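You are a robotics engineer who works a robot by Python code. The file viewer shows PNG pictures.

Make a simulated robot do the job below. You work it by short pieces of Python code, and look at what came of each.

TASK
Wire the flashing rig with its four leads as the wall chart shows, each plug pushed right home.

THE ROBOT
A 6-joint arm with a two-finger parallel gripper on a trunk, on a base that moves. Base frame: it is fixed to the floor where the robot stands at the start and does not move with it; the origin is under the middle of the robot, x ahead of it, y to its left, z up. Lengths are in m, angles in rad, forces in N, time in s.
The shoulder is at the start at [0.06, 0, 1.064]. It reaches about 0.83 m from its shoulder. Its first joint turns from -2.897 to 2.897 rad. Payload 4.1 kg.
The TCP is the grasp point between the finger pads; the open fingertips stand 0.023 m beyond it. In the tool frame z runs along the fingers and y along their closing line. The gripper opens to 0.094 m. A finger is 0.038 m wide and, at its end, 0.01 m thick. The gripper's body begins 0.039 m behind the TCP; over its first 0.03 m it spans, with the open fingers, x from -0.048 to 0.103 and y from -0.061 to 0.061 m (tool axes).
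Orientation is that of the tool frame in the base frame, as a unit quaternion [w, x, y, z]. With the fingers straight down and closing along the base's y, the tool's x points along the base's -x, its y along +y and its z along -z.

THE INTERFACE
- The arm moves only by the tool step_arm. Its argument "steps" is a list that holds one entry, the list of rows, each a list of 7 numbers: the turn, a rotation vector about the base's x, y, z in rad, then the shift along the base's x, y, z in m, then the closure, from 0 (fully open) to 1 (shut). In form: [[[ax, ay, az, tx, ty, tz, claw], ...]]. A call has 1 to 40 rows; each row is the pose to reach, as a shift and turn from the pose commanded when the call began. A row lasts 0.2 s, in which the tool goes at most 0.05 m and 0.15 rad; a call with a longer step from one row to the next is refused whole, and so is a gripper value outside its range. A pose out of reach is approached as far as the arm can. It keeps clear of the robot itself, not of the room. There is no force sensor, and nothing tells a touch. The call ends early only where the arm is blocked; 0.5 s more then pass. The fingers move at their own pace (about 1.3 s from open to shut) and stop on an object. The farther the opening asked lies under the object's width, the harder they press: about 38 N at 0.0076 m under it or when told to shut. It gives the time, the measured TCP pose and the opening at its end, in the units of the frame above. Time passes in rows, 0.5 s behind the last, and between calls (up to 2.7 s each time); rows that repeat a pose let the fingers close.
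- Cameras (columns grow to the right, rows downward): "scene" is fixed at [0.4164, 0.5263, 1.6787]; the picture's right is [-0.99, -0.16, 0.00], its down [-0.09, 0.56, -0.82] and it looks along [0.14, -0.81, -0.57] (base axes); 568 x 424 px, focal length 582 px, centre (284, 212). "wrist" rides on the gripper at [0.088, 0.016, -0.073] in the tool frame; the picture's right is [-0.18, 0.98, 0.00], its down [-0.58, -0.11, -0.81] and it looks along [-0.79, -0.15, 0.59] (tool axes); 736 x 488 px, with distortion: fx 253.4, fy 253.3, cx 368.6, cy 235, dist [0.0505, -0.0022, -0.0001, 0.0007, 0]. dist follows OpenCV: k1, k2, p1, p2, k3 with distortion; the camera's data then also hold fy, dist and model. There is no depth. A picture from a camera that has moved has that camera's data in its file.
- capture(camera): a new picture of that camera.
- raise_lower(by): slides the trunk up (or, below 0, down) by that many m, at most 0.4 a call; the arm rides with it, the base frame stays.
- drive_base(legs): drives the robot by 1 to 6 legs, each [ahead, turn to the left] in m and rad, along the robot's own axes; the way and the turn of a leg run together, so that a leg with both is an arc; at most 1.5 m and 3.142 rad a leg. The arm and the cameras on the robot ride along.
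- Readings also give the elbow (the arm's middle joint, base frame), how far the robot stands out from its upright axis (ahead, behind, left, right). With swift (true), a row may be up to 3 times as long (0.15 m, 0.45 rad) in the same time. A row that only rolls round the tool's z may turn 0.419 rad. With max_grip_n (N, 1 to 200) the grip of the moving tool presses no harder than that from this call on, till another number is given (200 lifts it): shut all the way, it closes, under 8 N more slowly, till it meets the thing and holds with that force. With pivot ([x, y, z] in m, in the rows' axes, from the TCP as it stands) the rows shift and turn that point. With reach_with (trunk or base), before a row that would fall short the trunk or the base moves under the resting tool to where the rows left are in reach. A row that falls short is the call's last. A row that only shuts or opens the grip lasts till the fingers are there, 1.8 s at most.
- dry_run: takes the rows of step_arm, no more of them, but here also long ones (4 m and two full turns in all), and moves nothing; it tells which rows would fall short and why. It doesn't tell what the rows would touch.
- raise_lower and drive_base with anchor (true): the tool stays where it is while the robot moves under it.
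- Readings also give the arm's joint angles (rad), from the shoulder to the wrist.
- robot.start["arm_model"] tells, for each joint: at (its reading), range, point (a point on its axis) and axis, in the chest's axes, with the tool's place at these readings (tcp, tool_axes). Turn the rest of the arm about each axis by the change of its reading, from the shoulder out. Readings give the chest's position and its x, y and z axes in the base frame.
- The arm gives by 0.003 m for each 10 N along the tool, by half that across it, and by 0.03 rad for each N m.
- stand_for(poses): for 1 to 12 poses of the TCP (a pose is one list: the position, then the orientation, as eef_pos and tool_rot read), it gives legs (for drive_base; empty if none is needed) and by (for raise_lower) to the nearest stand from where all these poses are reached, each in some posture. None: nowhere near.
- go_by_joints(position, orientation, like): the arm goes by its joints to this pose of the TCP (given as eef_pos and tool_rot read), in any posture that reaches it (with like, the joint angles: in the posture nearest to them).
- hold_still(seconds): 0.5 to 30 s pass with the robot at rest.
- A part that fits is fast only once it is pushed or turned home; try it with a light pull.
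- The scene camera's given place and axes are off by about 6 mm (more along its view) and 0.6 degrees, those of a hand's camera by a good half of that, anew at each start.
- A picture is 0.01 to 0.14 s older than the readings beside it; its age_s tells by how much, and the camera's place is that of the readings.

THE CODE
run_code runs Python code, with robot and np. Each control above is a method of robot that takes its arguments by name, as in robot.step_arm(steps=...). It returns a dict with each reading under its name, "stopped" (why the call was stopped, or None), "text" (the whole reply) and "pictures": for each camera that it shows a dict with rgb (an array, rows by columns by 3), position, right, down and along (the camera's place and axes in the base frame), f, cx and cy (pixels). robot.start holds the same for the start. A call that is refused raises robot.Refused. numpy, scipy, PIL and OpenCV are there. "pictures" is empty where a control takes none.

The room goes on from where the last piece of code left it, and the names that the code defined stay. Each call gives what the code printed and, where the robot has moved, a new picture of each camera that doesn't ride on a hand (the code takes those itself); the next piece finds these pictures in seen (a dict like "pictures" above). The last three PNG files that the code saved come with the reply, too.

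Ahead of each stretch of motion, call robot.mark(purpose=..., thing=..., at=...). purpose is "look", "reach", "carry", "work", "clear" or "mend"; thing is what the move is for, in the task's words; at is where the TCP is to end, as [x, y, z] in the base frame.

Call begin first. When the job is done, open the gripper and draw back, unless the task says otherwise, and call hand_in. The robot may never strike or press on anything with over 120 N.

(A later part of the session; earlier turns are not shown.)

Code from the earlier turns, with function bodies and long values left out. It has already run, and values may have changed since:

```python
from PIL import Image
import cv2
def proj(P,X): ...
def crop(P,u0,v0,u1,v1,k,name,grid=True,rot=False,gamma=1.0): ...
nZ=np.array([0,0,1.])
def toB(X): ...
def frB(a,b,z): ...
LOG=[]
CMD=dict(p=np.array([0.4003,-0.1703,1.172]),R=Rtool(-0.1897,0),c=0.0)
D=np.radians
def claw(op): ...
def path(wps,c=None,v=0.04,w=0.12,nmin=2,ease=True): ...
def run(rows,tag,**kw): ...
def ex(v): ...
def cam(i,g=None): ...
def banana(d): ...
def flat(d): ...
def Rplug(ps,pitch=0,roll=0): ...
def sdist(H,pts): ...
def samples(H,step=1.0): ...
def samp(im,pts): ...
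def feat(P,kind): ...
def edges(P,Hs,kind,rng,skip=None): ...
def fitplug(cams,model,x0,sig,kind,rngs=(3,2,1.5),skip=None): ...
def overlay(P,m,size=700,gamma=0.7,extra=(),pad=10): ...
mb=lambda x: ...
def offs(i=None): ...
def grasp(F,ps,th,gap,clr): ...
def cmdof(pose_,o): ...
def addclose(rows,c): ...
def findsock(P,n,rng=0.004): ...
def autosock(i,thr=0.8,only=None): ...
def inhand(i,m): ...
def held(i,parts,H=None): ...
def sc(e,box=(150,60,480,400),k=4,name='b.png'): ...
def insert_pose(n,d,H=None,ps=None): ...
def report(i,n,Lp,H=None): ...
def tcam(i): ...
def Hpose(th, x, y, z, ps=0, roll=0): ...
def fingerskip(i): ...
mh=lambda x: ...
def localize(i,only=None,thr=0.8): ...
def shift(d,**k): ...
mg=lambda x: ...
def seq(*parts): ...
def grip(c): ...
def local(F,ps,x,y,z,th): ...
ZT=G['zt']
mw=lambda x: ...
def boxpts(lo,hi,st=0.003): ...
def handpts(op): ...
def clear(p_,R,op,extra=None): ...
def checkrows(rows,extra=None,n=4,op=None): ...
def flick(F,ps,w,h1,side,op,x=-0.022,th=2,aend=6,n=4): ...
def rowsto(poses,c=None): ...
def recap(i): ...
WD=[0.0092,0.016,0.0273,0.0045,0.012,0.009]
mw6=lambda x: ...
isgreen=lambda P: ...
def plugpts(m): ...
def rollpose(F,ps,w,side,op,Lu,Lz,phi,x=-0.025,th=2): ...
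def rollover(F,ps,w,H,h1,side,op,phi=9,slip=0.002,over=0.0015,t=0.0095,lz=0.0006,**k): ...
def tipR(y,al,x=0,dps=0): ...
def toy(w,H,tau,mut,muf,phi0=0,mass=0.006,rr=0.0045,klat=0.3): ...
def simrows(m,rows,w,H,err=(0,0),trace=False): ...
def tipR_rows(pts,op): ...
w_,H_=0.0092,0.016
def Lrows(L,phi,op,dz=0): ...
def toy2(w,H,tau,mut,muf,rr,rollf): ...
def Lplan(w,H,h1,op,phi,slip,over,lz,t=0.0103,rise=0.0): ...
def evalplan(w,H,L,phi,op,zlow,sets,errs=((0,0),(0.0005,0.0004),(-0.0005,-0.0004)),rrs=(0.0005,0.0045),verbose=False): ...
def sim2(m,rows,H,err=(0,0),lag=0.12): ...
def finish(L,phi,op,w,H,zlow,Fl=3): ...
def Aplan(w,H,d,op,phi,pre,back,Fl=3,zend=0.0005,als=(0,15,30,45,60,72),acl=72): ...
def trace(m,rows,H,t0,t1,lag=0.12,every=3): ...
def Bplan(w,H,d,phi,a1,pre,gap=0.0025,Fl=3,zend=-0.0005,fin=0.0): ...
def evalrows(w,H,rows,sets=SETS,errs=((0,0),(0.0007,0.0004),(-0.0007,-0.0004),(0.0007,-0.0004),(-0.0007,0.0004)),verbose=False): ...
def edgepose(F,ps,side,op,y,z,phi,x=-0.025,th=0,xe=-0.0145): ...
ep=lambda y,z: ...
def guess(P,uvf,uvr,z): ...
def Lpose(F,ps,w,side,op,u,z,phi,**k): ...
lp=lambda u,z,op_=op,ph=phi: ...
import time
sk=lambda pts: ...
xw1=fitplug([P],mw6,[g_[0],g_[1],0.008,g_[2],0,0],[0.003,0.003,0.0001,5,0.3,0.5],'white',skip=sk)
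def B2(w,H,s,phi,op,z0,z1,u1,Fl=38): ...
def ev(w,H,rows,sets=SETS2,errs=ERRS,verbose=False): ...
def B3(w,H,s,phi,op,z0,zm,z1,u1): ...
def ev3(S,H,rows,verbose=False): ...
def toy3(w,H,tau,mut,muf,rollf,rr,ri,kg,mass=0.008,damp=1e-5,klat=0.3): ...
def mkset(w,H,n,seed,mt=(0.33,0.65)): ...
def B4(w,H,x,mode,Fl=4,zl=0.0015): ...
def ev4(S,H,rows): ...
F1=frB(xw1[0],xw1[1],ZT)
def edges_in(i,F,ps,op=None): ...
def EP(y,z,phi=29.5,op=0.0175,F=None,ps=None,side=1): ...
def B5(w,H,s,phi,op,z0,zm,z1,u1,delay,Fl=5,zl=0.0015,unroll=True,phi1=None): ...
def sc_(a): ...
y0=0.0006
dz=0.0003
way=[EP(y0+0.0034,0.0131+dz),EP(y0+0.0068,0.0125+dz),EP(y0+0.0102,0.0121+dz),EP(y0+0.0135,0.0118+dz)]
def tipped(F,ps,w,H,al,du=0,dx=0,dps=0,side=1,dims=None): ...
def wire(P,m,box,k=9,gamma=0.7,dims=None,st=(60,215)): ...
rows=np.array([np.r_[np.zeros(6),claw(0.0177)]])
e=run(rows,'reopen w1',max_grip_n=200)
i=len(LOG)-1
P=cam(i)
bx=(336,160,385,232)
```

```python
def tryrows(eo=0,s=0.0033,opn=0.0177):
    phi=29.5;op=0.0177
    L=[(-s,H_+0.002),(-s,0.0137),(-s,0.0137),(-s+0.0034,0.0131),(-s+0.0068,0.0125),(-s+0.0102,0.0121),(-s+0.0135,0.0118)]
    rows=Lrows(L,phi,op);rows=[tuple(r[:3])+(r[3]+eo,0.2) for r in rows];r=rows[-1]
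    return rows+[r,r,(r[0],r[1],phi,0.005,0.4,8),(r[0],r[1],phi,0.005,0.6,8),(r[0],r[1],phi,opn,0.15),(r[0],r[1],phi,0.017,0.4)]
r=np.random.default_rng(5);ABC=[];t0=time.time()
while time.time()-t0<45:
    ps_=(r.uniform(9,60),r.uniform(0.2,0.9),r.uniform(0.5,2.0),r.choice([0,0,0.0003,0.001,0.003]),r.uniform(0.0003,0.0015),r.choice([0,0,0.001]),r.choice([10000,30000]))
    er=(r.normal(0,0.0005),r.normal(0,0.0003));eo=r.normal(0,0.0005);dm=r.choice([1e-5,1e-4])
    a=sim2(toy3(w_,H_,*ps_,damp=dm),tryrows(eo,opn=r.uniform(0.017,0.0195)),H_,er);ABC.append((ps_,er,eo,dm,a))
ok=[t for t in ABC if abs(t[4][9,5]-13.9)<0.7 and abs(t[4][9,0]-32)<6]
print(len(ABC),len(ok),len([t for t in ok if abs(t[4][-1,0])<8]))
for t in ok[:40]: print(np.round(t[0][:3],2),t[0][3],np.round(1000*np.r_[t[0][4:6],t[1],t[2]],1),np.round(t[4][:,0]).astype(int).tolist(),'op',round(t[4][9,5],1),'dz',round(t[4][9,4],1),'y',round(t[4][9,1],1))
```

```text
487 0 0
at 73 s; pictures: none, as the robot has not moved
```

```python
for t in ABC[:45]: print(np.round(t[0][:3],2),t[0][3],np.round(1000*np.r_[t[0][4:6],t[1],t[2]],1),np.round(t[4][:,0]).astype(int).tolist(),'op',round(t[4][9,5],1),'dz',round(t[4][9,4],1),'y',round(t[4][9,1],1))
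P=cam(24);g_=toB(F1+Rplug(xw1[3])[:,1]*0.0048)
sk=lambda pts:pts[:,0]>375
x24=fitplug([P],mw6,[g_[0],g_[1],0.008,xw1[3],0,0],[0.002,0.002,0.0003,4,1,5],'white',skip=sk)
print(Rplug(xw1[3]).T@(mw6(x24)[2]-F1))
Image.fromarray(np.hstack([wire(P,mw6(x24),(336,160,385,240)),wire(cam(23),tipped(F1,xw1[3],w_,H_,30,0.0038,0.0008),(336,160,385,240)),wire(cam(23),tipped(F1,xw1[3],w_,H_,36,0.003,0.0008),(336,160,385,240)),wire(cam(23),None,(336,160,385,240),st=(90,215),gamma=0.6)])).save('a.png')
```

```text
[50.06  0.77  1.27] 0.001 [ 0.4  0.  -0.3 -0.2  0.4] [0, 0, 5, 16, 29, 41, -5, 0, 0, -1, -2, 0] op 13.1 dz 1.0 y 5.2
[42.27  0.36  1.15] 0.0 [ 1.4  1.  -0.  -0.3 -0.3] [0, 0, 5, 16, 29, 39, 38, 38, 38, 39, 39, 41] op 17.2 dz 1.6 y 6.7
[37.34  0.39  1.82] 0.0 [ 1.1  0.  -0.8 -0.1 -0.5] [0, 0, 4, 16, 29, 43, 38, 38, 38, 39, 39, 40] op 17.6 dz 1.5 y 5.4
[45.08  0.2   1.26] 0.0 [ 0.5  0.  -0.5 -0.4  0.1] [0, 0, 1, 2, 2, 11, 19, 21, 4, 1, 8, 19] op 6.6 dz 6.7 y 8.0
[31.88  0.76  0.85] 0.0 [ 1.3  0.   0.  -0.6 -0.1] [0, 0, 4, 16, 30, 44, 47, 47, 49, 50, 50, 43] op 16.6 dz 1.8 y 7.3
[13.38  0.79  1.05] 0.003 [0.8 1.  0.7 0.2 1.2] [0, 0, 4, 15, 28, 11, 0, 0, 0, -2, -3, 0] op 12.5 dz 0.5 y 6.1
[43.89  0.52  0.83] 0.0 [ 0.4  0.   0.1 -0.   0.3] [0, 0, 5, 17, 30, 42, 33, 33, 33, 34, 34, 35] op 18.0 dz 1.8 y 6.5
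[28.91  0.76  1.07] 0.0 [ 1.   1.  -0.6 -0.4  0.5] [0, 0, 5, 16, 29, 41, 24, 2, 0, -2, -3, 0] op 12.6 dz 0.8 y 4.7
[45.36  0.79  1.1 ] 0.0003 [ 0.9  0.  -0.6 -0.1 -0. ] [0, 0, 4, 16, 29, 42, 47, 48, 50, 50, 51, 48] op 16.5 dz 1.4 y 7.3
[41.2   0.85  1.89] 0.0003 [ 1.5  0.  -0.2  0.1 -0.2] [0, 0, 4, 16, 29, 42, 48, 48, 50, 51, 51, 51] op 16.5 dz 1.1 y 7.5
[52.76  0.78  0.71] 0.0 [ 0.6  0.   0.2 -0.5  0.9] [0, 0, 5, 17, 30, 40, 0, 0, -1, -2, -6, 0] op 13.0 dz 1.2 y 5.8
[31.8   0.24  0.5 ] 0.001 [ 0.7  0.   0.   0.3 -0.2] [0, 0, 3, 14, 26, 16, 0, 0, -3, -5, -23, 0] op 12.4 dz 1.0 y 5.9
[52.8   0.44  1.69] 0.0003 [ 1.   0.  -0.   0.1 -0.3] [0, 0, 4, 16, 29, 41, 40, 40, 41, 41, 42, 43] op 17.3 dz 1.3 y 6.6
[10.99  0.3   0.82] 0.0003 [0.4 0.  0.3 0.  0.4] [0, 0, 5, 16, 38, 34, 34, 34, 34, 35, 35, 36] op 17.8 dz 1.7 y 7.2
[30.25  0.68  1.68] 0.0003 [ 0.8  1.   1.   0.3 -0.5] [0, 0, 5, 16, 29, 41, 40, 40, 40, 41, 41, 38] op 17.0 dz 1.1 y 7.9
[34.76  0.71  1.3 ] 0.001 [ 0.9  0.  -0.1 -0.1 -0.2] [0, 0, 4, 16, 29, 42, 47, 47, 49, 49, 50, 43] op 16.6 dz 1.4 y 7.3
[10.03  0.59  1.24] 0.003 [ 1.2  0.  -0.4 -0.2 -0.8] [0, 0, 3, 14, 26, 40, 48, 49, 49, 50, 50, 51] op 16.6 dz 1.4 y 7.1
[37.18  0.67  0.79] 0.0 [ 1.2  1.  -0.2  0.2 -0.1] [0, 0, 5, 16, 29, 42, 37, 37, 37, 38, 38, 39] op 17.3 dz 1.2 y 6.5
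[9.85 0.37 1.79] 0.0 [ 1.1  0.   0.2 -0.3 -0.3] [0, 0, 5, 17, 30, 44, 41, 40, 41, 41, 42, 43] op 17.4 dz 1.7 y 6.5
[37.    0.52  0.91] 0.0003 [ 1.4  0.   0.9 -0.  -0.7] [0, 0, 5, 17, 30, 46, 45, 45, 45, 46, 46, 47] op 17.0 dz 1.2 y 7.9
[13.73  0.85  1.05] 0.0003 [ 0.3  0.  -0.5  0.2  0.4] [0, 0, 4, 16, 29, 42, 43, 34, 35, 35, 35, 36] op 17.9 dz 1.6 y 5.9
[54.41  0.37  1.42] 0.003 [ 0.4  1.  -0.1 -0.  -0.4] [0, 0, 4, 14, 27, 40, 43, 37, 37, 38, 37, 38] op 17.1 dz 1.6 y 6.6
[34.86  0.27  1.64] 0.001 [ 0.9  1.   0.6 -0.7  0. ] [0, 1, 5, 17, 33, 0, 0, 0, 0, -2, -3, 0] op 12.5 dz 1.3 y 6.0
[28.05  0.45  0.59] 0.0003 [ 0.6  0.  -0.3  0.2  0.2] [0, 0, 5, 16, 29, 34, 34, 34, 35, 35, 35, 36] op 17.7 dz 1.5 y 6.8
[55.85  0.29  1.06] 0.0 [ 0.4  1.   0.3 -0.  -0.6] [0, 0, 5, 16, 29, 34, 34, 34, 34, 33, 26, 0] op 16.4 dz 2.0 y 7.5
[43.9   0.38  1.22] 0.0 [ 1.4  0.  -0.2 -0.1  0.1] [0, 0, 5, 17, 30, 34, 34, 34, 34, 34, 35, 36] op 18.0 dz 1.6 y 6.3
[46.8   0.7   0.78] 0.0003 [ 0.8  0.   0.2 -0.1  0.3] [0, 0, 5, 16, 30, 42, 34, 34, 35, 35, 35, 37] op 17.8 dz 1.7 y 7.0
[12.43  0.46  1.92] 0.003 [ 1.   0.   0.9  0.2 -0.1] [0, 0, 4, 15, 28, 42, 39, 39, 39, 40, 40, 41] op 17.5 dz 1.3 y 7.3
[54.23  0.55  1.94] 0.0 [ 1.2  0.   0.6 -0.   0. ] [0, 0, 5, 16, 30, 43, 37, 37, 37, 37, 37, 39] op 17.8 dz 1.4 y 6.4
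[21.73  0.44  1.73] 0.003 [ 1.2  0.  -0.5  0.3 -0.3] [0, 0, 4, 15, 27, 41, 49, 49, 50, 51, 51, 51] op 16.5 dz 0.9 y 6.5
[28.04  0.22  0.61] 0.001 [ 0.5  0.  -0.5  0.4 -0. ] [0, 0, 1, 1, 2, 7, 14, 16, 1, 0, 2, 5] op 6.4 dz 6.1 y 8.7
[12.11  0.85  1.73] 0.0 [ 1.4  0.  -0.1 -0.3 -0.5] [0, 0, 4, 16, 29, 43, 49, 49, 50, 51, 52, 52] op 16.5 dz 1.4 y 7.4
[27.68  0.6   1.36] 0.003 [1.2 0.  1.  0.3 0.3] [0, 0, 4, 15, 28, 39, 36, 36, 36, 37, 37, 38] op 17.8 dz 1.2 y 7.7
[33.98  0.66  0.89] 0.0003 [ 0.9  0.  -0.4 -0.2 -0. ] [0, 0, 5, 16, 30, 43, 47, 47, 50, 51, 51, 46] op 16.5 dz 1.5 y 7.0
[38.98  0.37  1.55] 0.001 [1.4 1.  0.6 0.3 0.7] [0, 0, 5, 16, 29, 20, 0, 0, -1, -3, -5, 0] op 12.4 dz 0.5 y 6.2
[44.33  0.56  1.28] 0.0 [ 0.4  1.  -0.8  0.1 -0. ] [0, 0, 4, 16, 28, 41, 45, 46, 47, 47, 47, 47] op 16.4 dz 1.4 y 6.6
[24.93  0.59  0.56] 0.0003 [0.6 0.  0.2 0.2 0.2] [0, 0, 5, 17, 30, 42, 37, 37, 37, 38, 38, 39] op 17.6 dz 1.5 y 7.0
[12.38  0.44  1.29] 0.0003 [1.2 0.  0.2 0.1 0.7] [0, 0, 5, 16, 30, 34, 31, 30, 30, 30, 28, 5] op 18.2 dz 1.5 y 6.4
[54.1   0.29  0.82] 0.0 [1.3 0.  0.1 0.1 0.4] [0, 0, 5, 17, 36, 33, 33, 33, 33, 33, 34, 35] op 18.1 dz 1.4 y 6.8
[48.7   0.59  1.28] 0.0 [1.1 0.  0.4 0.2 0.4] [0, 0, 5, 17, 30, 42, 1, 0, 0, -2, -3, 0] op 13.0 dz 0.5 y 6.1
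[17.75  0.69  1.73] 0.0003 [ 1.4  0.  -0.5  0.5 -0.2] [0, 0, 5, 16, 29, 42, 49, 49, 53, 53, 54, 52] op 16.3 dz 0.6 y 7.0
[46.2   0.79  0.84] 0.0 [0.9 0.  0.4 0.3 0.5] [0, 0, 5, 17, 30, 41, 32, 32, 32, 33, 33, 34] op 18.1 dz 1.4 y 6.9
[49.13  0.47  1.19] 0.001 [0.3 0.  0.6 0.2 0.3] [0, 0, 5, 16, 29, 40, 32, 33, 33, 33, 29, 30] op 17.9 dz 1.6 y 7.3
[54.62  0.41  0.52] 0.0 [ 0.8  0.   0.2 -0.4 -0. ] [0, 0, 5, 16, 30, 31, 31, 31, 31, 31, 27, 38] op 17.4 dz 2.3 y 7.2
[20.91  0.57  1.99] 0.003 [1.3 0.  0.6 0.2 0.1] [0, 0, 4, 15, 29, 42, 35, 35, 35, 35, 36, 37] op 17.9 dz 1.3 y 6.9
fit [  0.7301  -0.3094   0.0081 -23.4643  -0.1592  -2.6136] n [60] med px 0.14
[-0.      0.0052  0.0081]
at 73 s; pictures: a.png
```

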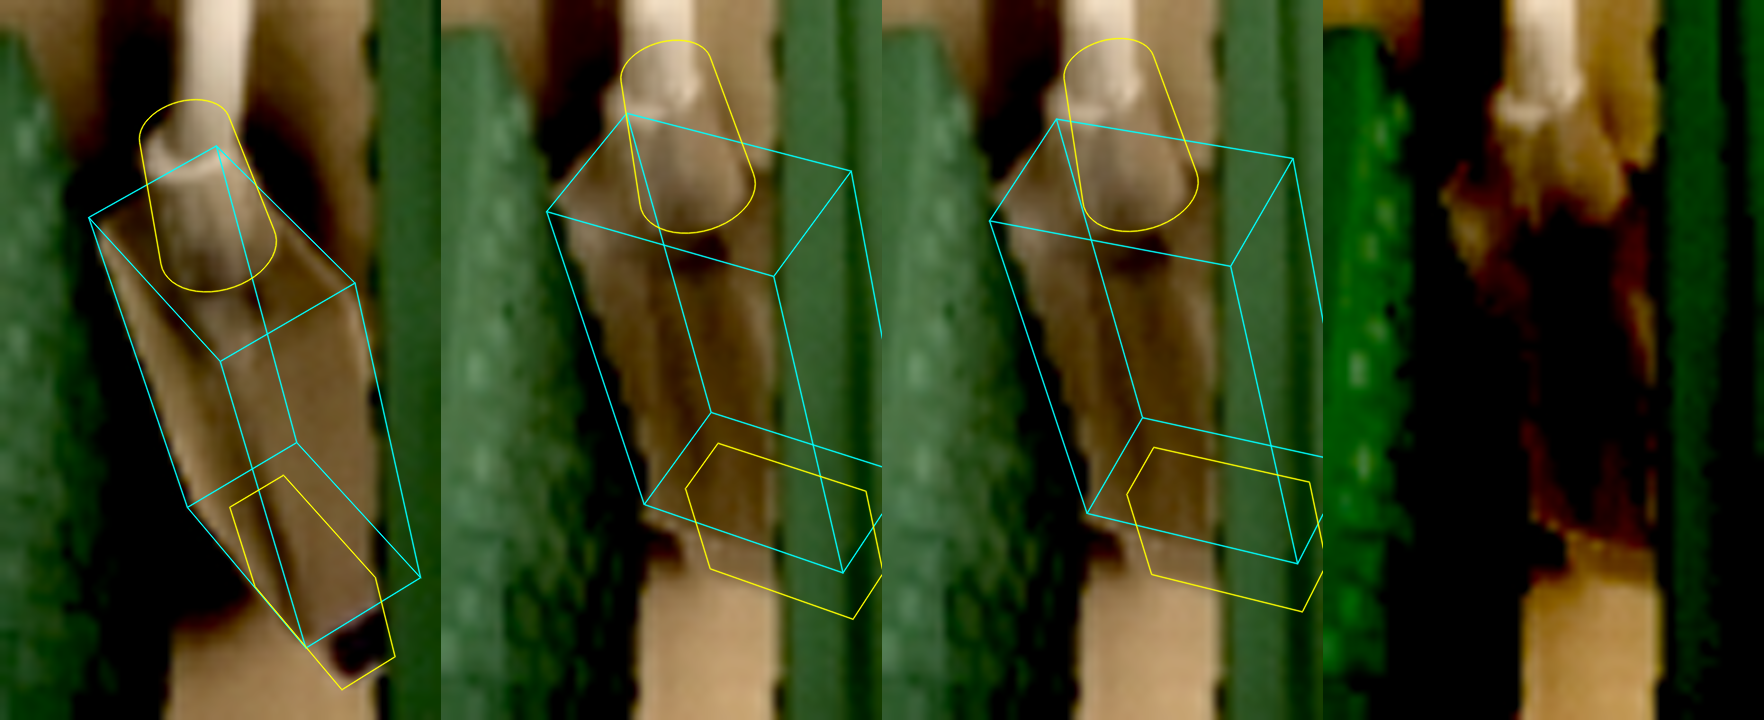

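```python
def mk(ps_):
    m=toy3(ps_['w'],ps_['H'],ps_['tau'],ps_['mut'],ps_['muf'],ps_['rf'],ps_['rr'],ps_['ri'],ps_['kg'],damp=ps_['dm'],klat=ps_['kl'])
    m.opt.impratio=ps_['imp'];return m
def samp(r,w=w_,H=H_):
    return dict(w=w,H=H,tau=r.uniform(9,80),mut=r.uniform(0.15,0.6),muf=r.uniform(0.4,1.8),rf=r.choice([0,0,0.0003,0.001,0.002,0.003,0.005,0.01]),rr=r.uniform(0.0003,0.0015),ri=r.choice([0,0,0.001]),kg=r.choice([10000,30000]),dm=r.choice([1e-5,1e-4,1e-3]),kl=r.choice([0.3,3]),imp=r.choice([3,10,30]),er=(r.normal(0,0.0005),r.normal(0,0.0003)),eo=r.normal(0,0.0005),opn=r.uniform(0.017,0.0195))
r=np.random.default_rng(6);ABC=[]
def abc(T):
    t0=time.time()
    while time.time()-t0<T:
        q=samp(r);ABC.append((q,sim2(mk(q),tryrows(q['eo'],opn=q['opn']),H_,q['er'])))
    ok=[t for t in ABC if abs(t[1][9,5]-13.9)<1.5 and abs(t[1][9,0]-30)<7 and t[1][9,4]>2.3]
    print(len(ABC),len(ok))
    for q,a in ok[:50]: print([round(float(q[k]),4) for k in('tau','mut','muf','rf','ri','kg','dm','imp')],np.round(a[:,0]).astype(int).tolist(),'op',round(a[9,5],1),'dz',round(a[9,4],1),'y',round(a[9,1],1))
    return ok
ok=abc(100)
```

```text
1082 58
[69.3636, 0.154, 1.7703, 0.002, 0.001, 10000.0, 0.0, 3.0] [0, 0, 5, 15, 39, 33, 32, 32, 30, 29, 28, 33] op 14.0 dz 2.5 y 7.4
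[20.0003, 0.5806, 1.7818, 0.0, 0.0, 30000.0, 0.0, 3.0] [0, 0, 4, 15, 30, 37, 37, 37, 36, 35, 34, 42] op 15.3 dz 3.2 y 8.3
[27.5938, 0.2606, 0.5989, 0.003, 0.001, 10000.0, 0.0, 3.0] [0, 0, 3, 12, 23, 32, 32, 32, 30, 28, 25, 36] op 13.5 dz 2.9 y 6.8
[46.939, 0.2563, 0.5226, 0.0, 0.0, 10000.0, 0.0001, 3.0] [0, 0, 4, 15, 28, 31, 31, 31, 29, 30, 28, 37] op 15.2 dz 2.9 y 6.7
[66.2609, 0.5122, 1.2801, 0.01, 0.001, 10000.0, 0.0, 3.0] [0, 0, 2, 8, 16, 26, 32, 33, 32, 31, 30, 37] op 14.6 dz 2.7 y 6.5
[36.1133, 0.4408, 1.104, 0.005, 0.001, 10000.0, 0.0, 3.0] [0, 0, 4, 14, 25, 32, 32, 32, 31, 30, 28, 39] op 13.8 dz 2.7 y 8.4
[47.836, 0.3336, 0.6076, 0.005, 0.001, 10000.0, 0.0001, 10.0] [0, 0, 1, 2, 6, 16, 22, 23, 23, 23, 23, 31] op 13.0 dz 3.7 y 6.6
[36.0513, 0.3593, 0.65, 0.0, 0.001, 10000.0, 0.001, 3.0] [0, 0, 4, 14, 27, 36, 36, 36, 36, 32, 26, 41] op 13.9 dz 2.9 y 7.1
[50.8981, 0.3732, 0.4689, 0.0, 0.001, 10000.0, 0.0001, 10.0] [0, 0, 5, 16, 29, 32, 32, 32, 28, 27, 27, 38] op 14.3 dz 2.5 y 6.7
[73.2118, 0.3248, 1.7065, 0.005, 0.001, 10000.0, 0.001, 30.0] [0, 0, 2, 5, 10, 23, 30, 33, 34, 33, 33, 40] op 13.6 dz 3.3 y 7.5
[20.655, 0.4277, 1.0024, 0.005, 0.001, 10000.0, 0.0001, 3.0] [0, 0, 4, 13, 25, 33, 32, 33, 32, 30, 28, 38] op 14.6 dz 2.7 y 8.1
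[21.2598, 0.3309, 0.8989, 0.0, 0.0, 30000.0, 0.0001, 3.0] [0, 0, 4, 14, 28, 33, 33, 33, 33, 33, 27, 30] op 15.2 dz 2.7 y 7.4
[64.7418, 0.4421, 0.6638, 0.005, 0.001, 10000.0, 0.0001, 3.0] [0, 0, 2, 9, 18, 29, 32, 32, 31, 30, 27, 36] op 14.2 dz 2.9 y 6.8
[12.2575, 0.3598, 1.4541, 0.0, 0.001, 10000.0, 0.0, 3.0] [0, 0, 4, 13, 26, 31, 31, 31, 30, 29, 28, 33] op 13.6 dz 2.6 y 6.1
[25.0073, 0.5674, 1.678, 0.01, 0.0, 30000.0, 0.0, 10.0] [0, 0, 2, 5, 11, 22, 29, 32, 32, 32, 32, 37] op 14.3 dz 3.5 y 6.9
[28.3824, 0.5547, 1.2654, 0.01, 0.0, 30000.0, 0.001, 3.0] [0, 0, 2, 6, 12, 20, 27, 30, 31, 31, 30, 38] op 14.4 dz 3.5 y 6.1
[69.6912, 0.2833, 1.1384, 0.0, 0.001, 10000.0, 0.0, 3.0] [0, 0, 3, 12, 24, 31, 31, 31, 30, 28, 26, 33] op 13.3 dz 2.8 y 5.5
[67.6489, 0.4099, 1.1952, 0.01, 0.001, 30000.0, 0.0001, 3.0] [0, 0, 2, 7, 14, 23, 30, 31, 30, 30, 29, 35] op 14.1 dz 2.8 y 6.3
[74.5761, 0.2985, 1.1009, 0.01, 0.0, 10000.0, 0.001, 3.0] [0, 0, 2, 4, 8, 14, 20, 23, 25, 25, 25, 32] op 14.4 dz 4.0 y 6.6
[77.0177, 0.2395, 0.9275, 0.005, 0.0, 10000.0, 0.0, 3.0] [0, 0, 1, 3, 9, 19, 26, 30, 33, 32, 30, 37] op 14.6 dz 2.8 y 7.2
[44.1157, 0.2075, 1.1379, 0.003, 0.0, 10000.0, 0.0001, 3.0] [0, 0, 1, 2, 12, 25, 31, 31, 31, 31, 29, 34] op 15.3 dz 2.9 y 6.7
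[76.6656, 0.4937, 0.43, 0.0, 0.001, 30000.0, 0.001, 10.0] [0, 0, 4, 16, 28, 41, 32, 32, 28, 27, 32, 46] op 14.6 dz 2.6 y 6.4
[44.3922, 0.2849, 0.6986, 0.0, 0.001, 10000.0, 0.0, 3.0] [0, 0, 4, 14, 26, 33, 33, 33, 30, 29, 23, 35] op 13.6 dz 3.0 y 6.1
[56.7843, 0.23, 0.8285, 0.005, 0.001, 10000.0, 0.0001, 3.0] [0, 0, 1, 2, 6, 15, 22, 25, 29, 28, 27, 36] op 12.9 dz 3.3 y 6.0
[58.4141, 0.2314, 0.6967, 0.002, 0.0, 30000.0, 0.0, 3.0] [0, 0, 4, 15, 28, 31, 31, 31, 30, 30, 23, 35] op 15.0 dz 2.6 y 8.3
[13.3869, 0.2581, 1.1637, 0.01, 0.001, 10000.0, 0.0, 3.0] [0, 0, 2, 4, 10, 18, 25, 28, 27, 27, 26, 33] op 14.3 dz 3.0 y 7.5
[18.6318, 0.4653, 0.6725, 0.0003, 0.0, 30000.0, 0.001, 3.0] [0, 0, 4, 15, 29, 37, 37, 37, 36, 35, 28, 39] op 15.2 dz 3.0 y 8.2
[70.0704, 0.5698, 1.0981, 0.005, 0.0, 30000.0, 0.0, 3.0] [0, 0, 3, 11, 22, 35, 35, 35, 34, 34, 31, 39] op 15.3 dz 3.0 y 7.8
[76.8641, 0.2739, 1.6706, 0.0, 0.001, 30000.0, 0.0, 3.0] [0, 0, 4, 14, 29, 34, 34, 34, 33, 31, 30, 31] op 14.6 dz 2.7 y 7.0
[35.8269, 0.343, 1.1812, 0.005, 0.001, 30000.0, 0.001, 3.0] [0, 0, 3, 11, 22, 35, 37, 34, 34, 33, 29, 37] op 15.4 dz 2.7 y 6.9
[60.9205, 0.3121, 1.4132, 0.0, 0.001, 10000.0, 0.0001, 3.0] [0, 0, 4, 15, 33, 33, 33, 33, 33, 31, 29, 35] op 14.8 dz 2.6 y 7.4
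[79.4277, 0.4165, 0.4979, 0.0, 0.001, 10000.0, 0.001, 10.0] [0, 0, 4, 15, 28, 43, 34, 34, 33, 31, 23, 38] op 14.9 dz 2.6 y 6.3
[78.511, 0.3497, 1.198, 0.001, 0.001, 10000.0, 0.001, 3.0] [0, 0, 4, 15, 28, 35, 33, 33, 32, 30, 28, 36] op 14.9 dz 3.0 y 7.2
[75.2639, 0.432, 1.5935, 0.001, 0.001, 10000.0, 0.001, 3.0] [0, 0, 4, 14, 27, 41, 34, 34, 32, 31, 30, 38] op 14.8 dz 2.7 y 7.0
[23.933, 0.2868, 1.1942, 0.002, 0.0, 30000.0, 0.0, 3.0] [0, 0, 4, 14, 27, 35, 35, 35, 34, 34, 31, 35] op 15.2 dz 2.9 y 7.7
[36.5099, 0.2923, 0.4411, 0.003, 0.001, 30000.0, 0.0001, 10.0] [0, 0, 1, 2, 8, 17, 23, 25, 25, 25, 27, 36] op 12.7 dz 3.9 y 5.9
[31.1233, 0.2727, 0.538, 0.005, 0.0, 10000.0, 0.0, 3.0] [0, 0, 1, 3, 5, 12, 18, 20, 22, 23, 23, 33] op 13.7 dz 4.1 y 6.3
[17.2723, 0.3402, 1.1974, 0.01, 0.0, 10000.0, 0.001, 3.0] [0, 0, 2, 5, 10, 17, 23, 26, 28, 28, 28, 34] op 14.8 dz 3.3 y 6.8
[71.5219, 0.2025, 1.3548, 0.005, 0.0, 30000.0, 0.0001, 3.0] [0, 0, 1, 2, 9, 21, 32, 36, 36, 35, 33, 37] op 15.3 dz 3.0 y 7.4
[49.4356, 0.381, 1.5599, 0.001, 0.0, 30000.0, 0.001, 3.0] [0, 0, 4, 14, 28, 37, 37, 37, 36, 35, 34, 34] op 15.1 dz 3.1 y 8.1
[49.5005, 0.5528, 1.2294, 0.002, 0.001, 30000.0, 0.0001, 3.0] [0, 0, 3, 13, 25, 39, 42, 33, 32, 31, 28, 35] op 15.1 dz 2.9 y 6.2
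[43.2763, 0.4452, 1.2199, 0.003, 0.0, 30000.0, 0.0001, 3.0] [0, 0, 3, 12, 25, 38, 37, 37, 36, 35, 33, 38] op 15.1 dz 3.3 y 7.7
[68.1924, 0.2624, 1.6296, 0.01, 0.001, 30000.0, 0.0, 3.0] [0, 0, 2, 5, 12, 23, 30, 33, 32, 31, 31, 27] op 14.3 dz 2.7 y 6.9
[50.1872, 0.2794, 0.8331, 0.0, 0.001, 10000.0, 0.0, 3.0] [0, 0, 4, 14, 27, 30, 30, 30, 29, 27, 23, 33] op 14.3 dz 3.0 y 6.2
[72.9318, 0.3274, 1.2954, 0.01, 0.0, 30000.0, 0.0001, 3.0] [0, 0, 1, 4, 8, 15, 21, 24, 25, 25, 25, 35] op 12.9 dz 3.7 y 6.5
[72.0525, 0.1882, 0.8641, 0.002, 0.0, 10000.0, 0.001, 3.0] [0, 0, 2, 11, 23, 34, 34, 34, 33, 33, 27, 40] op 15.3 dz 3.0 y 7.7
[15.8512, 0.2717, 1.5823, 0.0, 0.001, 10000.0, 0.001, 3.0] [0, 0, 5, 16, 37, 35, 33, 30, 28, 27, 26, 32] op 14.3 dz 2.7 y 7.7
[50.422, 0.4624, 1.6697, 0.01, 0.0, 10000.0, 0.001, 10.0] [0, 0, 2, 5, 9, 19, 26, 29, 29, 29, 29, 35] op 15.1 dz 3.0 y 8.1
[71.0206, 0.233, 1.0129, 0.005, 0.0, 10000.0, 0.0001, 3.0] [0, 0, 1, 2, 6, 14, 21, 24, 29, 29, 28, 41] op 13.1 dz 3.5 y 6.3
[18.4007, 0.1771, 1.6502, 0.005, 0.001, 10000.0, 0.001, 3.0] [0, 0, 2, 10, 22, 38, 36, 32, 31, 30, 29, 35] op 14.9 dz 2.9 y 7.1
at 73 s; pictures: none, as the robot has not moved
```

```python
post=[q for q,a in ok]
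r=np.random.default_rng(7)
def samp2(r,w=w_,H=H_):
    q=samp(r,w,H);q.update(mut=r.uniform(0.25,0.55),muf=r.uniform(0.6,1.8),rf=r.choice([0,0,0,0.001,0.002,0.005]),tau=r.uniform(9,50));q['eo']*=0.7;return q
QS=[dict(q,eo=q['eo']*0.7) for q in post[:14]]+[samp2(r) for _ in range(14)]
MS=[mk(q) for q in QS]
def B6(H,s,phi,op,z0,z1,u1,phi0,u2):
    L=[(-s,H+0.002,phi0),(-s,z0,phi0)]+[(-s+(u1+s)*t,z0+(z1-z0)*t,phi0+(phi-phi0)*t) for t in(0.25,0.5,0.75,1)]+[(u1+u2,z1,phi)]*3
    rows=[Lrows([l[:2]],l[2],op)[0] for l in L];r=rows[-1]
    return rows+[(r[0],r[1],phi,0.005,0.3,10),(r[0],r[1]+0.02,phi,0.005,0.2,10),(r[0],r[1]+0.02,phi,0.005,0.1,10)]
def ev6(QS,MS,H,rows,verbose=False):
    out=[]
    for q,m in zip(QS,MS):
        rr=[tuple(r[:3])+(r[3]+q['eo'],)+tuple(r[4:]) for r in rows];a=sim2(m,rr,H,q['er']);rel=a[-3,0]+a[-3,6];good=rel>62 and a[-3,5]>1000*H-1.5;out.append(good)
        if verbose: print(int(good),[round(float(q[k]),4) for k in('tau','mut','muf','rf','ri','kg','imp')],np.round(a[:,0]).astype(int).tolist(),np.round(a[[-4,-3],5],1),round(a[-4,4],1))
    return np.mean(out)
RES=[];U=np.array([1e-3,1,1e-3,1e-3,1e-3,1e-3,1,1e-3]);lo=np.array([1.8,12,17.2,12,8,6,10,0]);hi=np.array([5,28,18.4,15,12.5,14,40,8])
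def search(T,f):
    t0=time.time()
    while time.time()-t0<T:
        x=f();RES.append((ev6(QS,MS,H_,B6(H_,*(x*U))),x))
    RES.sort(key=lambda t:-t[0])
    for r_ in RES[:12]: print(round(r_[0],2),np.round(r_[1],1))
    print(len(RES))
search(170,lambda:r.uniform(lo,hi))
```

```text
0.86 [ 4.9 26.2 17.3 12.9  8.1 12.6 37.5  7.9]
0.82 [ 2.4 20.3 17.5 12.4  8.6 12.4 37.7  1.1]
0.75 [ 2.  24.2 17.4 12.4  8.6  6.7 37.2  2.2]
0.75 [ 2.8 23.8 17.5 12.4 10.  10.8 38.1  1.2]
0.75 [ 4.  24.1 17.6 13.9  8.2  9.2 27.3  2. ]
0.71 [ 3.6 24.3 17.3 14.2  8.1 13.7 24.1  3.3]
0.71 [ 4.1 20.4 18.1 12.3 10.5 10.5 38.   0.3]
0.71 [ 2.7 24.7 17.4 13.9  9.8  9.3 34.5  1.3]
0.68 [ 2.8 17.  18.1 13.4  8.3 14.  36.7  7.3]
0.68 [ 4.9 27.1 17.5 14.9  8.9 10.1 24.9  7.3]
0.68 [ 2.8 22.1 17.7 14.6  9.3 12.1 29.1  5.9]
0.68 [ 4.5 27.6 17.5 14.6  9.8  8.5 25.2  0.1]
106
at 73 s; pictures: none, as the robot has not moved
```

```python
def loc_():
    top=[x for s_,x in RES[:6]];x=top[r.integers(6)]*0.6+top[r.integers(6)]*0.4+r.normal(0,1,8)*[0.5,2,0.15,0.6,0.7,1.5,2,1.5]
    return np.clip(x,[1.8,12,16.8,11,7,5,10,0],[5.5,30,18.4,15,12.5,15,42,9])
search(120,loc_)
QS2=[dict(q,eo=q['eo']*0.7) for q in post[14:44]]+[samp2(r) for _ in range(30)];MS2=[mk(q) for q in QS2]
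for s_,x in RES[:8]: print(np.round(x,1),round(ev6(QS2[:30],MS2[:30],H_,B6(H_,*(x*U))),2),round(ev6(QS2[30:],MS2[30:],H_,B6(H_,*(x*U))),2))
```

```text
1.0 [ 3.7 28.2 17.2 12.8  9.4  9.9 36.5  5.8]
0.96 [ 3.3 27.1 17.3 13.2  8.6 10.5 35.5  1.4]
0.96 [ 4.4 24.4 17.2 12.7  7.8 13.8 36.7  7.6]
0.93 [ 3.5 23.2 17.2 12.2  8.7  8.6 34.   1.1]
0.93 [ 4.1 25.6 17.5 12.2  8.3 11.6 36.4  1.9]
0.93 [ 4.  25.5 17.4 12.5  9.3 11.6 34.9  0.1]
0.93 [ 2.6 27.3 17.3 12.3  9.5  7.9 36.4  2.6]
0.89 [ 4.6 26.  17.3 13.4 10.  12.2 37.6  6.1]
0.89 [ 4.3 23.1 17.3 13.6  8.8 12.9 39.4  6.8]
0.89 [ 3.6 23.3 17.7 12.7  7.9 12.1 35.   1.2]
0.89 [ 4.1 21.7 17.1 12.5  8.2 13.7 36.1  3.8]
0.89 [ 3.3 26.6 17.6 13.1  7.6  8.6 31.8  0. ]
175
[ 3.7 28.2 17.2 12.8  9.4  9.9 36.5  5.8] 0.9 0.87
[ 3.3 27.1 17.3 13.2  8.6 10.5 35.5  1.4] 0.83 0.9
[ 4.4 24.4 17.2 12.7  7.8 13.8 36.7  7.6] 0.97 0.87
[ 3.5 23.2 17.2 12.2  8.7  8.6 34.   1.1] 0.63 0.97
[ 4.1 25.6 17.5 12.2  8.3 11.6 36.4  1.9] 0.97 0.83
[ 4.  25.5 17.4 12.5  9.3 11.6 34.9  0.1] 0.9 0.9
[ 2.6 27.3 17.3 12.3  9.5  7.9 36.4  2.6] 0.73 0.93
[ 4.6 26.  17.3 13.4 10.  12.2 37.6  6.1] 0.67 0.9
at 73 s; pictures: none, as the robot has not moved
```

```python
F1=frB(x24[0],x24[1],ZT);ps1=x24[3];o=offs(21)
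def EP(y,z,phi,op=0.0173,side=1,x=-0.025): return cmdof(edgepose(F1,ps1,side,op,side*y,z,phi,x=x),o)
pre=EP(0.0006,0.0195,36)
rows=path([EP(0.0082,0.0165,30),EP(0.0055,0.0205,33),pre],v=0.006)
for r_ in rows:
    c=clear(CMD['p']+r_[3:6]+o[0],o[1]@ex(r_[:3])@CMD['R'],0.0173,{'w1':(plugpts(mw6(x24)),0)});print(round(1000*c['fingers','w1'],1),round(1000*c['fingers','bench'],1),end=' | ')
checkrows(rows);checkrows(rowsto([EP(0.020,0.009,25)]))
robot.mark(purpose='mend',thing='white lead plug',at=[float(x) for x in pre[0]])
e=run(rows,'pre tip w1 b');i=len(LOG)-1;recap(i);localize(i,['PHONE','TEST'])
edges_in(i,F1,ps1);P=cam(i);bx=(336,150,385,235)
Image.fromarray(np.hstack([wire(P,None,bx),wire(P,tipped(F1,ps1,w_,H_,0),bx),wire(P,tipped(F1,ps1,w_,H_,0,-0.0005),bx)])).save('a.png')
```

```text
1.7 0.6 | 3.7 5.1 | 4.1 4.3 | 3.1 3.1 | clearance mm [(('fingers', 'bench'), 1.0), (('block', 'dock'), 16.6), (('rail', 'flash'), 21.8), (('fingers', 'flash'), 27.5)]
clearance mm [(('fingers', 'bench'), -2.5), (('rail', 'flash'), 13.6), (('block', 'dock'), 16.6), (('fingers', 'flash'), 22.7)]
25 pre tip w1 b rows 4 t 74.3 stopped None cmd [ 0.6992 -0.3169  0.834 ] err mm [0.9 0.5 0.3] rot mrad [-1.6  1.2 -1.1] open 0.0177 trunk [-0.494, 0.096]
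loc 25 specks 5 ['PHONE', 'TEST'] corr [-0.4 -0.1  1.9 -0.8 -0.2 -0.1] med px 0.12
left [array([-5.85,  1.68, 20.23]), array([-27.85,   1.65,  20.25])]
right [array([ -5.84, -12.64,   9.83]), array([-27.84, -12.67,   9.85])]
at 74 s; pictures: scene, a.png
```

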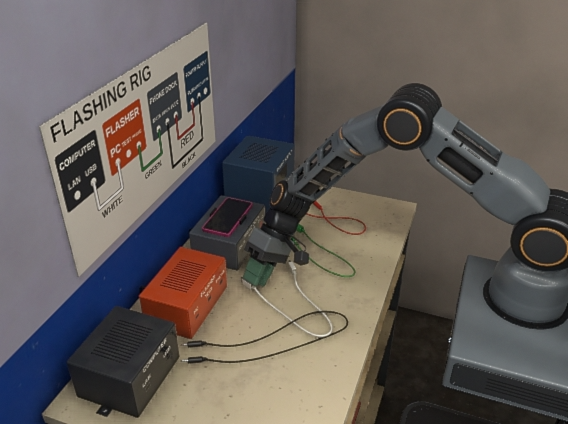

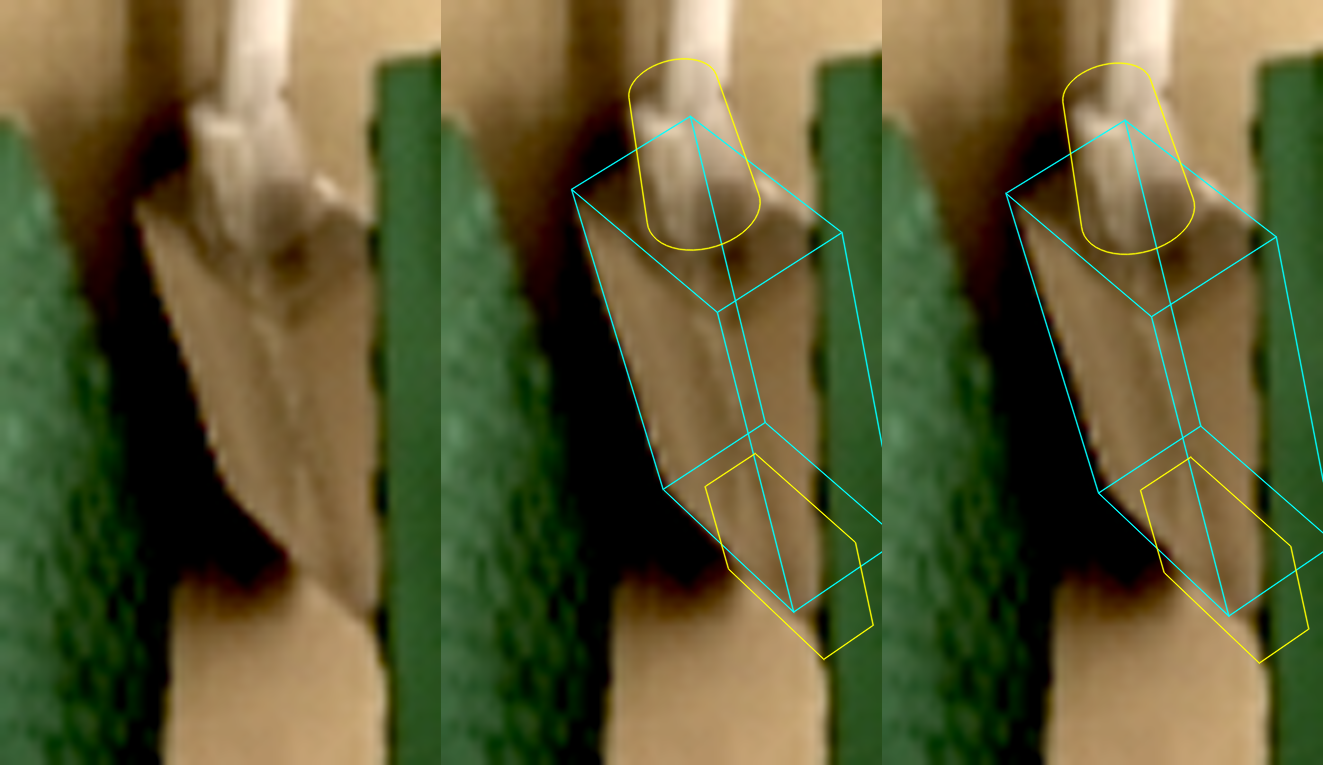

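```python
def soft(q,r): return dict(q,kg=float(r.choice([4000,6000,10000])),eo=q['eo']*0.6)
r=np.random.default_rng(8)
QS=[soft(q,r) for q in post[:12]]+[soft(samp2(r),r) for _ in range(20)];MS=[mk(q) for q in QS]
QS2=[soft(q,r) for q in post[14:44]]+[soft(samp2(r),r) for _ in range(40)];MS2=[mk(q) for q in QS2]
def B7(H,x,op=0.0177):
    s,z0,p0,u1,z1,p1,u2,z2,p2,u3,z3,p3=x;k=1e-3
    K=np.array([(-s,z0,p0),(u1,z1,p1),(u2,z2,p2),(u3,z3,p3)]);T=[K[0],(K[0]+K[1])/2,K[1],(K[1]+K[2])/2,K[2],(K[2]+K[3])/2,K[3],K[3],K[3],K[3]]
    L=[(-s,1000*H+2,p0)]+T
    rows=[Lrows([(l[0]*k,l[1]*k)],l[2],op)[0] for l in L];r=rows[-1]
    return rows+[(r[0],r[1],r[2],0.005,0.3,10),(r[0],r[1]+0.02,r[2],0.005,0.1,10),(r[0],r[1]+0.02,r[2],0.005,0.02,10)]
def cem(mu,sg,n,it,H,op,QS,MS):
    for k in range(it):
        X=mu+sg*r.normal(0,1,(n,len(mu)));X[0]=mu;S=np.array([ev6(QS,MS,H,B7(H,x,op)) for x in X]);j=np.argsort(-S)[:max(4,n//4)]
        mu=X[j].mean(0);sg=0.7*sg+0.3*X[j].std(0)*1.2;print(round(S[0],2),round(S.mean(),2),round(S.max(),2),np.round(mu,1))
    return mu,sg
mu=np.array([4,12.8,36,4.5,11,31,11.5,8.8,26,14,8.8,25.]);sg=np.array([.6,.8,2.5,1.2,1.2,2.5,1.5,1.2,2.5,2.5,1.2,3])
mu,sg=cem(mu,sg,24,4,H_,0.0177,QS,MS)
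```

```text
0.41 0.36 0.62 [ 4.  13.  34.5  4.8 10.5 30.6 11.4  9.4 23.9 13.7  9.8 23.2]
0.66 0.47 0.88 [ 4.  12.7 34.1  4.5 10.6 29.5 11.1  9.6 22.7 14.1 10.3 22.5]
0.72 0.6 0.81 [ 3.8 12.9 33.7  4.7 11.2 29.2 11.  10.7 23.4 14.2  9.9 22.4]
0.84 0.69 0.88 [ 3.8 13.1 35.6  4.6 11.8 28.9 10.9 11.  22.3 14.4  9.9 22.3]
at 74 s; pictures: none, as the robot has not moved
```

```python
mu,sg=cem(mu,sg,24,3,H_,0.0177,QS,MS)
print(ev6(QS2,MS2,H_,B7(H_,mu),True))
```

```text
0.001, 6000.0, 3.0] [0, 3, 12, 24, 34, 40, 42, 44, 45, 46, 47, 48, 48] [18.  17.5] 0.7
1 [74.5761, 0.2985, 1.1009, 0.01, 0.0, 6000.0, 3.0] [0, 3, 9, 19, 28, 38, 40, 43, 44, 44, 44, 45, 45] [18.3 18.1] 0.9
0 [77.0177, 0.2395, 0.9275, 0.005, 0.0, 10000.0, 3.0] [0, 2, 10, 23, 35, 40, 41, 41, 41, 41, 41, 38, 35] [18. 17.] 1.8
0 [44.1157, 0.2075, 1.1379, 0.003, 0.0, 6000.0, 3.0] [0, 2, 5, 19, 31, 0, 0, 0, 0, 0, -1, -5, -6] [17.4 12.1] 0.0
1 [76.6656, 0.4937, 0.43, 0.0, 0.001, 4000.0, 10.0] [0, 7, 24, 39, 42, 43, 46, 48, 49, 49, 52, 54, 54] [18.  17.2] 0.1
0 [44.3922, 0.2849, 0.6986, 0.0, 0.001, 4000.0, 3.0] [0, 6, 21, -7, 0, 0, 0, 0, 0, 0, -2, -21, -21] [17.6 11.7] 0.0
0 [56.7843, 0.23, 0.8285, 0.005, 0.001, 4000.0, 3.0] [0, 1, 5, 15, 27, 36, 0, 0, 0, 0, -1, -3, -3] [17.7 11.9] 0.0
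0 [58.4141, 0.2314, 0.6967, 0.002, 0.0, 6000.0, 3.0] [0, 6, 21, 0, 0, 0, 0, 0, 0, 0, -2, -20, -20] [17.9 12. ] 0.0
1 [13.3869, 0.2581, 1.1637, 0.01, 0.001, 6000.0, 3.0] [0, 3, 11, 23, 33, 38, 39, 40, 41, 41, 43, 43, 43] [18.2 17.9] 1.4
1 [18.6318, 0.4653, 0.6725, 0.0003, 0.0, 4000.0, 3.0] [0, 6, 23, 45, 50, 52, 54, 56, 57, 57, 59, 60, 60] [17.4 16.8] 0.0
1 [70.0704, 0.5698, 1.0981, 0.005, 0.0, 4000.0, 3.0] [0, 5, 18, 33, 45, 48, 51, 54, 54, 54, 56, 57, 57] [17.6 17.1] 0.2
1 [76.8641, 0.2739, 1.6706, 0.0, 0.001, 10000.0, 3.0] [0, 5, 21, 40, 42, 45, 46, 49, 50, 50, 53, 55, 55] [17.7 17. ] 0.4
1 [35.8269, 0.343, 1.1812, 0.005, 0.001, 6000.0, 3.0] [0, 4, 17, 32, 44, 47, 50, 52, 53, 53, 55, 57, 57] [17.7 17. ] 0.1
1 [60.9205, 0.3121, 1.4132, 0.0, 0.001, 4000.0, 3.0] [0, 7, 23, 37, 40, 42, 44, 47, 48, 48, 51, 52, 52] [18.  17.3] 0.3
1 [79.4277, 0.4165, 0.4979, 0.0, 0.001, 6000.0, 10.0] [0, 6, 22, 38, 45, 46, 49, 51, 52, 52, 53, 53, 53] [17.7 17.2] 0.1
1 [78.511, 0.3497, 1.198, 0.001, 0.001, 4000.0, 3.0] [0, 5, 23, 47, 41, 44, 46, 49, 50, 51, 53, 55, 55] [17.8 17.2] 0.3
1 [75.2639, 0.432, 1.5935, 0.001, 0.001, 10000.0, 3.0] [0, 5, 20, 37, 47, 49, 51, 53, 54, 54, 57, 58, 59] [17.5 16.8] 0.1
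1 [23.933, 0.2868, 1.1942, 0.002, 0.0, 6000.0, 3.0] [0, 5, 21, 45, 47, 50, 51, 54, 55, 56, 58, 59, 59] [17.4 16.9] 0.1
0 [36.5099, 0.2923, 0.4411, 0.003, 0.001, 10000.0, 10.0] [0, 2, 10, 22, 33, 0, 0, 0, 0, 0, -4, -22, -22] [17.4 11.5] 0.0
0 [31.1233, 0.2727, 0.538, 0.005, 0.0, 4000.0, 3.0] [0, 2, 7, 18, 28, 0, 0, 0, 0, 0, 0, -2, -2] [18.  12.5] 0.2
1 [17.2723, 0.3402, 1.1974, 0.01, 0.0, 4000.0, 3.0] [0, 3, 11, 21, 32, 41, 46, 48, 49, 49, 50, 50, 50] [18.2 17.9] 0.2
1 [71.5219, 0.2025, 1.3548, 0.005, 0.0, 4000.0, 3.0] [0, 2, 7, 21, 35, 40, 41, 41, 48, 49, 51, 52, 53] [18.1 17.6] 0.6
1 [49.4356, 0.381, 1.5599, 0.001, 0.0, 4000.0, 3.0] [0, 6, 23, 49, 47, 50, 51, 54, 55, 55, 57, 59, 59] [17.5 17. ] 0.3
1 [49.5005, 0.5528, 1.2294, 0.002, 0.001, 10000.0, 3.0] [0, 5, 19, 36, 49, 46, 49, 52, 52, 52, 55, 57, 57] [17.8 17. ] 0.1
1 [43.2763, 0.4452, 1.2199, 0.003, 0.0, 4000.0, 3.0] [0, 5, 21, 38, 51, 53, 56, 58, 58, 59, 61, 62, 62] [17.2 16.7] 0.1
1 [68.1924, 0.2624, 1.6296, 0.01, 0.001, 6000.0, 3.0] [0, 3, 12, 25, 36, 44, 47, 50, 51, 51, 53, 54, 54] [17.6 17. ] 0.2
0 [50.1872, 0.2794, 0.8331, 0.0, 0.001, 6000.0, 3.0] [0, 5, 21, 4, 0, 0, 0, 0, 0, 0, -3, -21, -21] [17.4 11.7] 0.0
0 [29.0599, 0.3271, 1.2531, 0.0, 0.001, 4000.0, 10.0] [0, 7, 25, 34, 31, 33, 34, 37, 38, 38, 38, 38, 38] [18.4 17.9] 0.7
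1 [38.7769, 0.3354, 1.163, 0.001, 0.0, 10000.0, 10.0] [0, 6, 23, 43, 47, 49, 51, 55, 55, 55, 56, 56, 56] [17.6 17.3] 0.1
1 [26.0305, 0.4227, 0.7032, 0.001, 0.001, 6000.0, 3.0] [0, 6, 22, 41, 44, 46, 48, 51, 51, 51, 54, 55, 56] [17.8 17.1] 0.0
1 [44.7069, 0.4407, 1.0951, 0.0, 0.001, 6000.0, 10.0] [0, 7, 23, 39, 48, 50, 51, 54, 54, 54, 55, 55, 55] [17.5 17. ] 0.1
1 [29.4035, 0.3048, 1.4783, 0.002, 0.001, 4000.0, 3.0] [0, 6, 22, 43, 42, 44, 45, 48, 49, 49, 51, 52, 52] [17.8 17.2] 0.0
1 [40.454, 0.4954, 0.666, 0.0, 0.0, 6000.0, 30.0] [0, 7, 24, 41, 47, 49, 51, 53, 53, 54, 54, 54, 54] [17.7 17.4] 0.0
1 [11.4129, 0.3887, 1.1722, 0.0, 0.0, 4000.0, 30.0] [0, 8, 26, 41, 45, 47, 49, 52, 52, 52, 52, 53, 53] [17.8 17.5] 0.0
1 [29.9439, 0.3787, 1.2488, 0.0, 0.0, 4000.0, 10.0] [0, 7, 25, 39, 36, 38, 39, 41, 42, 42, 42, 42, 42] [18.4 18.1] 0.4
1 [20.8135, 0.2544, 1.4331, 0.001, 0.0, 4000.0, 3.0] [0, 6, 22, 38, 40, 43, 44, 45, 46, 46, 47, 48, 48] [18.3 18. ] 0.6
1 [48.9097, 0.397, 1.5444, 0.0, 0.001, 4000.0, 3.0] [0, 6, 22, 47, 40, 42, 44, 47, 48, 49, 51, 53, 53] [18.1 17.4] 0.3
0 [29.2247, 0.2887, 1.1715, 0.0, 0.0, 4000.0, 10.0] [0, 8, 25, 31, 31, 33, 34, 37, 37, 37, 37, 37, 37] [18.4 18.1] 0.6
1 [36.7781, 0.469, 1.1206, 0.005, 0.001, 10000.0, 10.0] [0, 4, 18, 32, 45, 44, 47, 50, 51, 51, 51, 52, 52] [17.9 17.4] 0.1
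1 [31.4375, 0.4175, 1.0191, 0.005, 0.0, 6000.0, 10.0] [0, 3, 13, 27, 39, 48, 50, 52, 53, 53, 54, 54, 54] [17.6 17.3] 0.1
1 [22.559, 0.4037, 1.0202, 0.0, 0.0, 4000.0, 30.0] [0, 8, 25, 42, 45, 47, 48, 51, 52, 52, 52, 52, 52] [17.8 17.5] 0.1
1 [36.8333, 0.3603, 1.113, 0.0, 0.0, 4000.0, 10.0] [0, 7, 25, 39, 38, 40, 41, 44, 44, 45, 45, 45, 45] [18.3 18.1] 0.5
1 [15.4769, 0.5063, 0.9165, 0.005, 0.0, 4000.0, 30.0] [0, 5, 19, 34, 42, 44, 47, 50, 50, 50, 51, 51, 51] [17.9 17.6] 0.1
1 [35.8609, 0.4998, 1.0834, 0.0, 0.0, 6000.0, 10.0] [0, 7, 24, 44, 46, 48, 50, 53, 54, 54, 55, 55, 55] [17.7 17.4] 0.1
1 [20.9441, 0.2707, 1.1337, 0.0, 0.0, 4000.0, 10.0] [0, 7, 25, 36, 39, 41, 42, 42, 42, 53, 54, 54, 54] [17.7 17.3] 0.2
1 [20.8901, 0.4279, 0.7432, 0.0, 0.0, 10000.0, 10.0] [0, 6, 23, 46, 46, 49, 52, 53, 53, 53, 54, 54, 54] [17.9 17.5] 0.3
1 [22.8152, 0.3936, 1.2472, 0.002, 0.0, 10000.0, 30.0] [0, 5, 22, 38, 47, 49, 51, 53, 53, 53, 54, 54, 54] [17.9 17.6] 0.0
1 [42.3571, 0.5296, 0.7221, 0.0, 0.0, 4000.0, 3.0] [0, 6, 23, 39, 45, 47, 49, 51, 52, 52, 54, 55, 55] [17.7 17.2] 0.0
1 [12.2682, 0.5341, 1.0875, 0.002, 0.0, 6000.0, 30.0] [0, 6, 22, 38, 52, 50, 52, 54, 54, 54, 55, 55, 55] [17.7 17.4] 0.0
1 [35.617, 0.507, 0.7936, 0.002, 0.0, 4000.0, 30.0] [0, 6, 22, 37, 49, 47, 50, 52, 53, 53, 53, 53, 53] [17.7 17.4] 0.0
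1 [20.7273, 0.5339, 1.4916, 0.001, 0.0, 6000.0, 10.0] [0, 7, 24, 40, 49, 51, 54, 56, 56, 56, 57, 57, 57] [17.5 17.1] 0.2
0 [23.0871, 0.2524, 1.7706, 0.005, 0.0, 6000.0, 30.0] [0, 2, 7, 17, 31, 35, -3, 0, 0, 0, 0, 0, 0] [18.5 12.7] 0.5
1 [9.4049, 0.4252, 1.2354, 0.001, 0.0, 4000.0, 10.0] [0, 6, 23, 39, 51, 53, 54, 56, 57, 57, 57, 58, 58] [17.3 17. ] 0.0
1 [18.0168, 0.4574, 1.2431, 0.001, 0.0, 4000.0, 30.0] [0, 6, 23, 40, 49, 50, 52, 54, 54, 54, 54, 55, 55] [17.7 17.4] 0.0
1 [35.523, 0.4676, 0.6965, 0.002, 0.0, 6000.0, 10.0] [0, 5, 21, 36, 49, 49, 52, 54, 55, 55, 55, 55, 56] [17.6 17.2] 0.0
1 [31.2611, 0.3574, 1.6112, 0.005, 0.0, 10000.0, 30.0] [0, 3, 9, 25, 38, 48, 53, 55, 56, 56, 56, 57, 57] [17.4 17.1] 0.1
1 [18.7686, 0.3085, 1.7344, 0.002, 0.0, 4000.0, 3.0] [1, 6, 23, 40, 39, 41, 42, 43, 44, 44, 45, 45, 45] [18.4 18.1] 0.7
1 [29.5693, 0.3161, 1.667, 0.002, 0.0, 4000.0, 30.0] [0, 7, 24, 43, 40, 42, 43, 45, 46, 46, 46, 46, 46] [18.3 18. ] 0.7
1 [12.1186, 0.4987, 1.3506, 0.0, 0.001, 6000.0, 30.0] [0, 7, 23, 39, 52, 54, 54, 56, 57, 57, 57, 57, 57] [17.2 16.7] 0.0
1 [29.5612, 0.3868, 1.6694, 0.0, 0.001, 4000.0, 3.0] [0, 4, 22, 40, 42, 44, 46, 48, 49, 49, 52, 53, 53] [17.8 17.1] 0.3
1 [32.3635, 0.5176, 1.4419, 0.0, 0.0, 6000.0, 3.0] [0, 6, 23, 48, 47, 49, 51, 54, 56, 56, 58, 60, 60] [17.6 16.9] 0.1
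1 [41.6459, 0.3464, 1.3083, 0.001, 0.001, 6000.0, 10.0] [0, 7, 23, 43, 44, 46, 48, 52, 53, 53, 53, 54, 54] [17.6 17.1] 0.1
1 [37.9354, 0.2867, 1.4693, 0.005, 0.0, 4000.0, 10.0] [0, 5, 19, 35, 46, 48, 51, 53, 54, 54, 55, 55, 55] [17.8 17.4] 0.1
1 [20.66, 0.3662, 1.5321, 0.001, 0.001, 4000.0, 30.0] [0, 7, 24, 40, 45, 47, 49, 52, 53, 53, 53, 53, 53] [17.6 17.2] 0.0
1 [15.2244, 0.2744, 1.0111, 0.0, 0.0, 4000.0, 10.0] [0, 7, 24, 39, 43, 45, 47, 51, 51, 51, 52, 52, 52] [18.  17.7] 0.2
1 [10.4816, 0.3758, 1.079, 0.005, 0.001, 6000.0, 30.0] [0, 2, 10, 25, 38, 48, 47, 49, 50, 50, 50, 50, 50] [18.1 17.6] 0.1
1 [40.9287, 0.4748, 1.6939, 0.002, 0.0, 6000.0, 30.0] [0, 6, 22, 38, 51, 50, 53, 55, 56, 56, 56, 56, 56] [17.4 17.1] 0.1
0.8428571428571429
at 74 s; pictures: none, as the robot has not moved
```

```python
print(np.round(mu,1),np.round(sg,1))
for x in (mu,mu+[0,0,0,0,0,0,0,0,0,0,-1.5,-5],mu+[-0.6,0,0,0,0,0,0,0,0,0,0,0],mu+[0.6,0,0,0,0,0,0,0,0,0,0,0]):
    print(np.round(x,1),[round(ev6(QS2,MS2,H_,B7(H_,x,op)),2) for op in(0.0177,0.0172)])
```

```text
[ 3.8 12.2 34.1  5.4 11.1 27.7 11.9 11.8 22.1 15.9  9.9 20.6] [0.3 1.  2.5 1.2 1.6 1.9 1.4 0.8 1.3 1.7 0.8 2.8]
[ 3.8 12.2 34.1  5.4 11.1 27.7 11.9 11.8 22.1 15.9  9.9 20.6] [np.float64(0.84), np.float64(0.84)]
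[ 3.8 12.2 34.1  5.4 11.1 27.7 11.9 11.8 22.1 15.9  8.4 15.6] [np.float64(0.84), np.float64(0.87)]
[ 3.2 12.2 34.1  5.4 11.1 27.7 11.9 11.8 22.1 15.9  9.9 20.6] [np.float64(0.83), np.float64(0.86)]
[ 4.4 12.2 34.1  5.4 11.1 27.7 11.9 11.8 22.1 15.9  9.9 20.6] [np.float64(0.83), np.float64(0.86)]
at 74 s; pictures: none, as the robot has not moved
```

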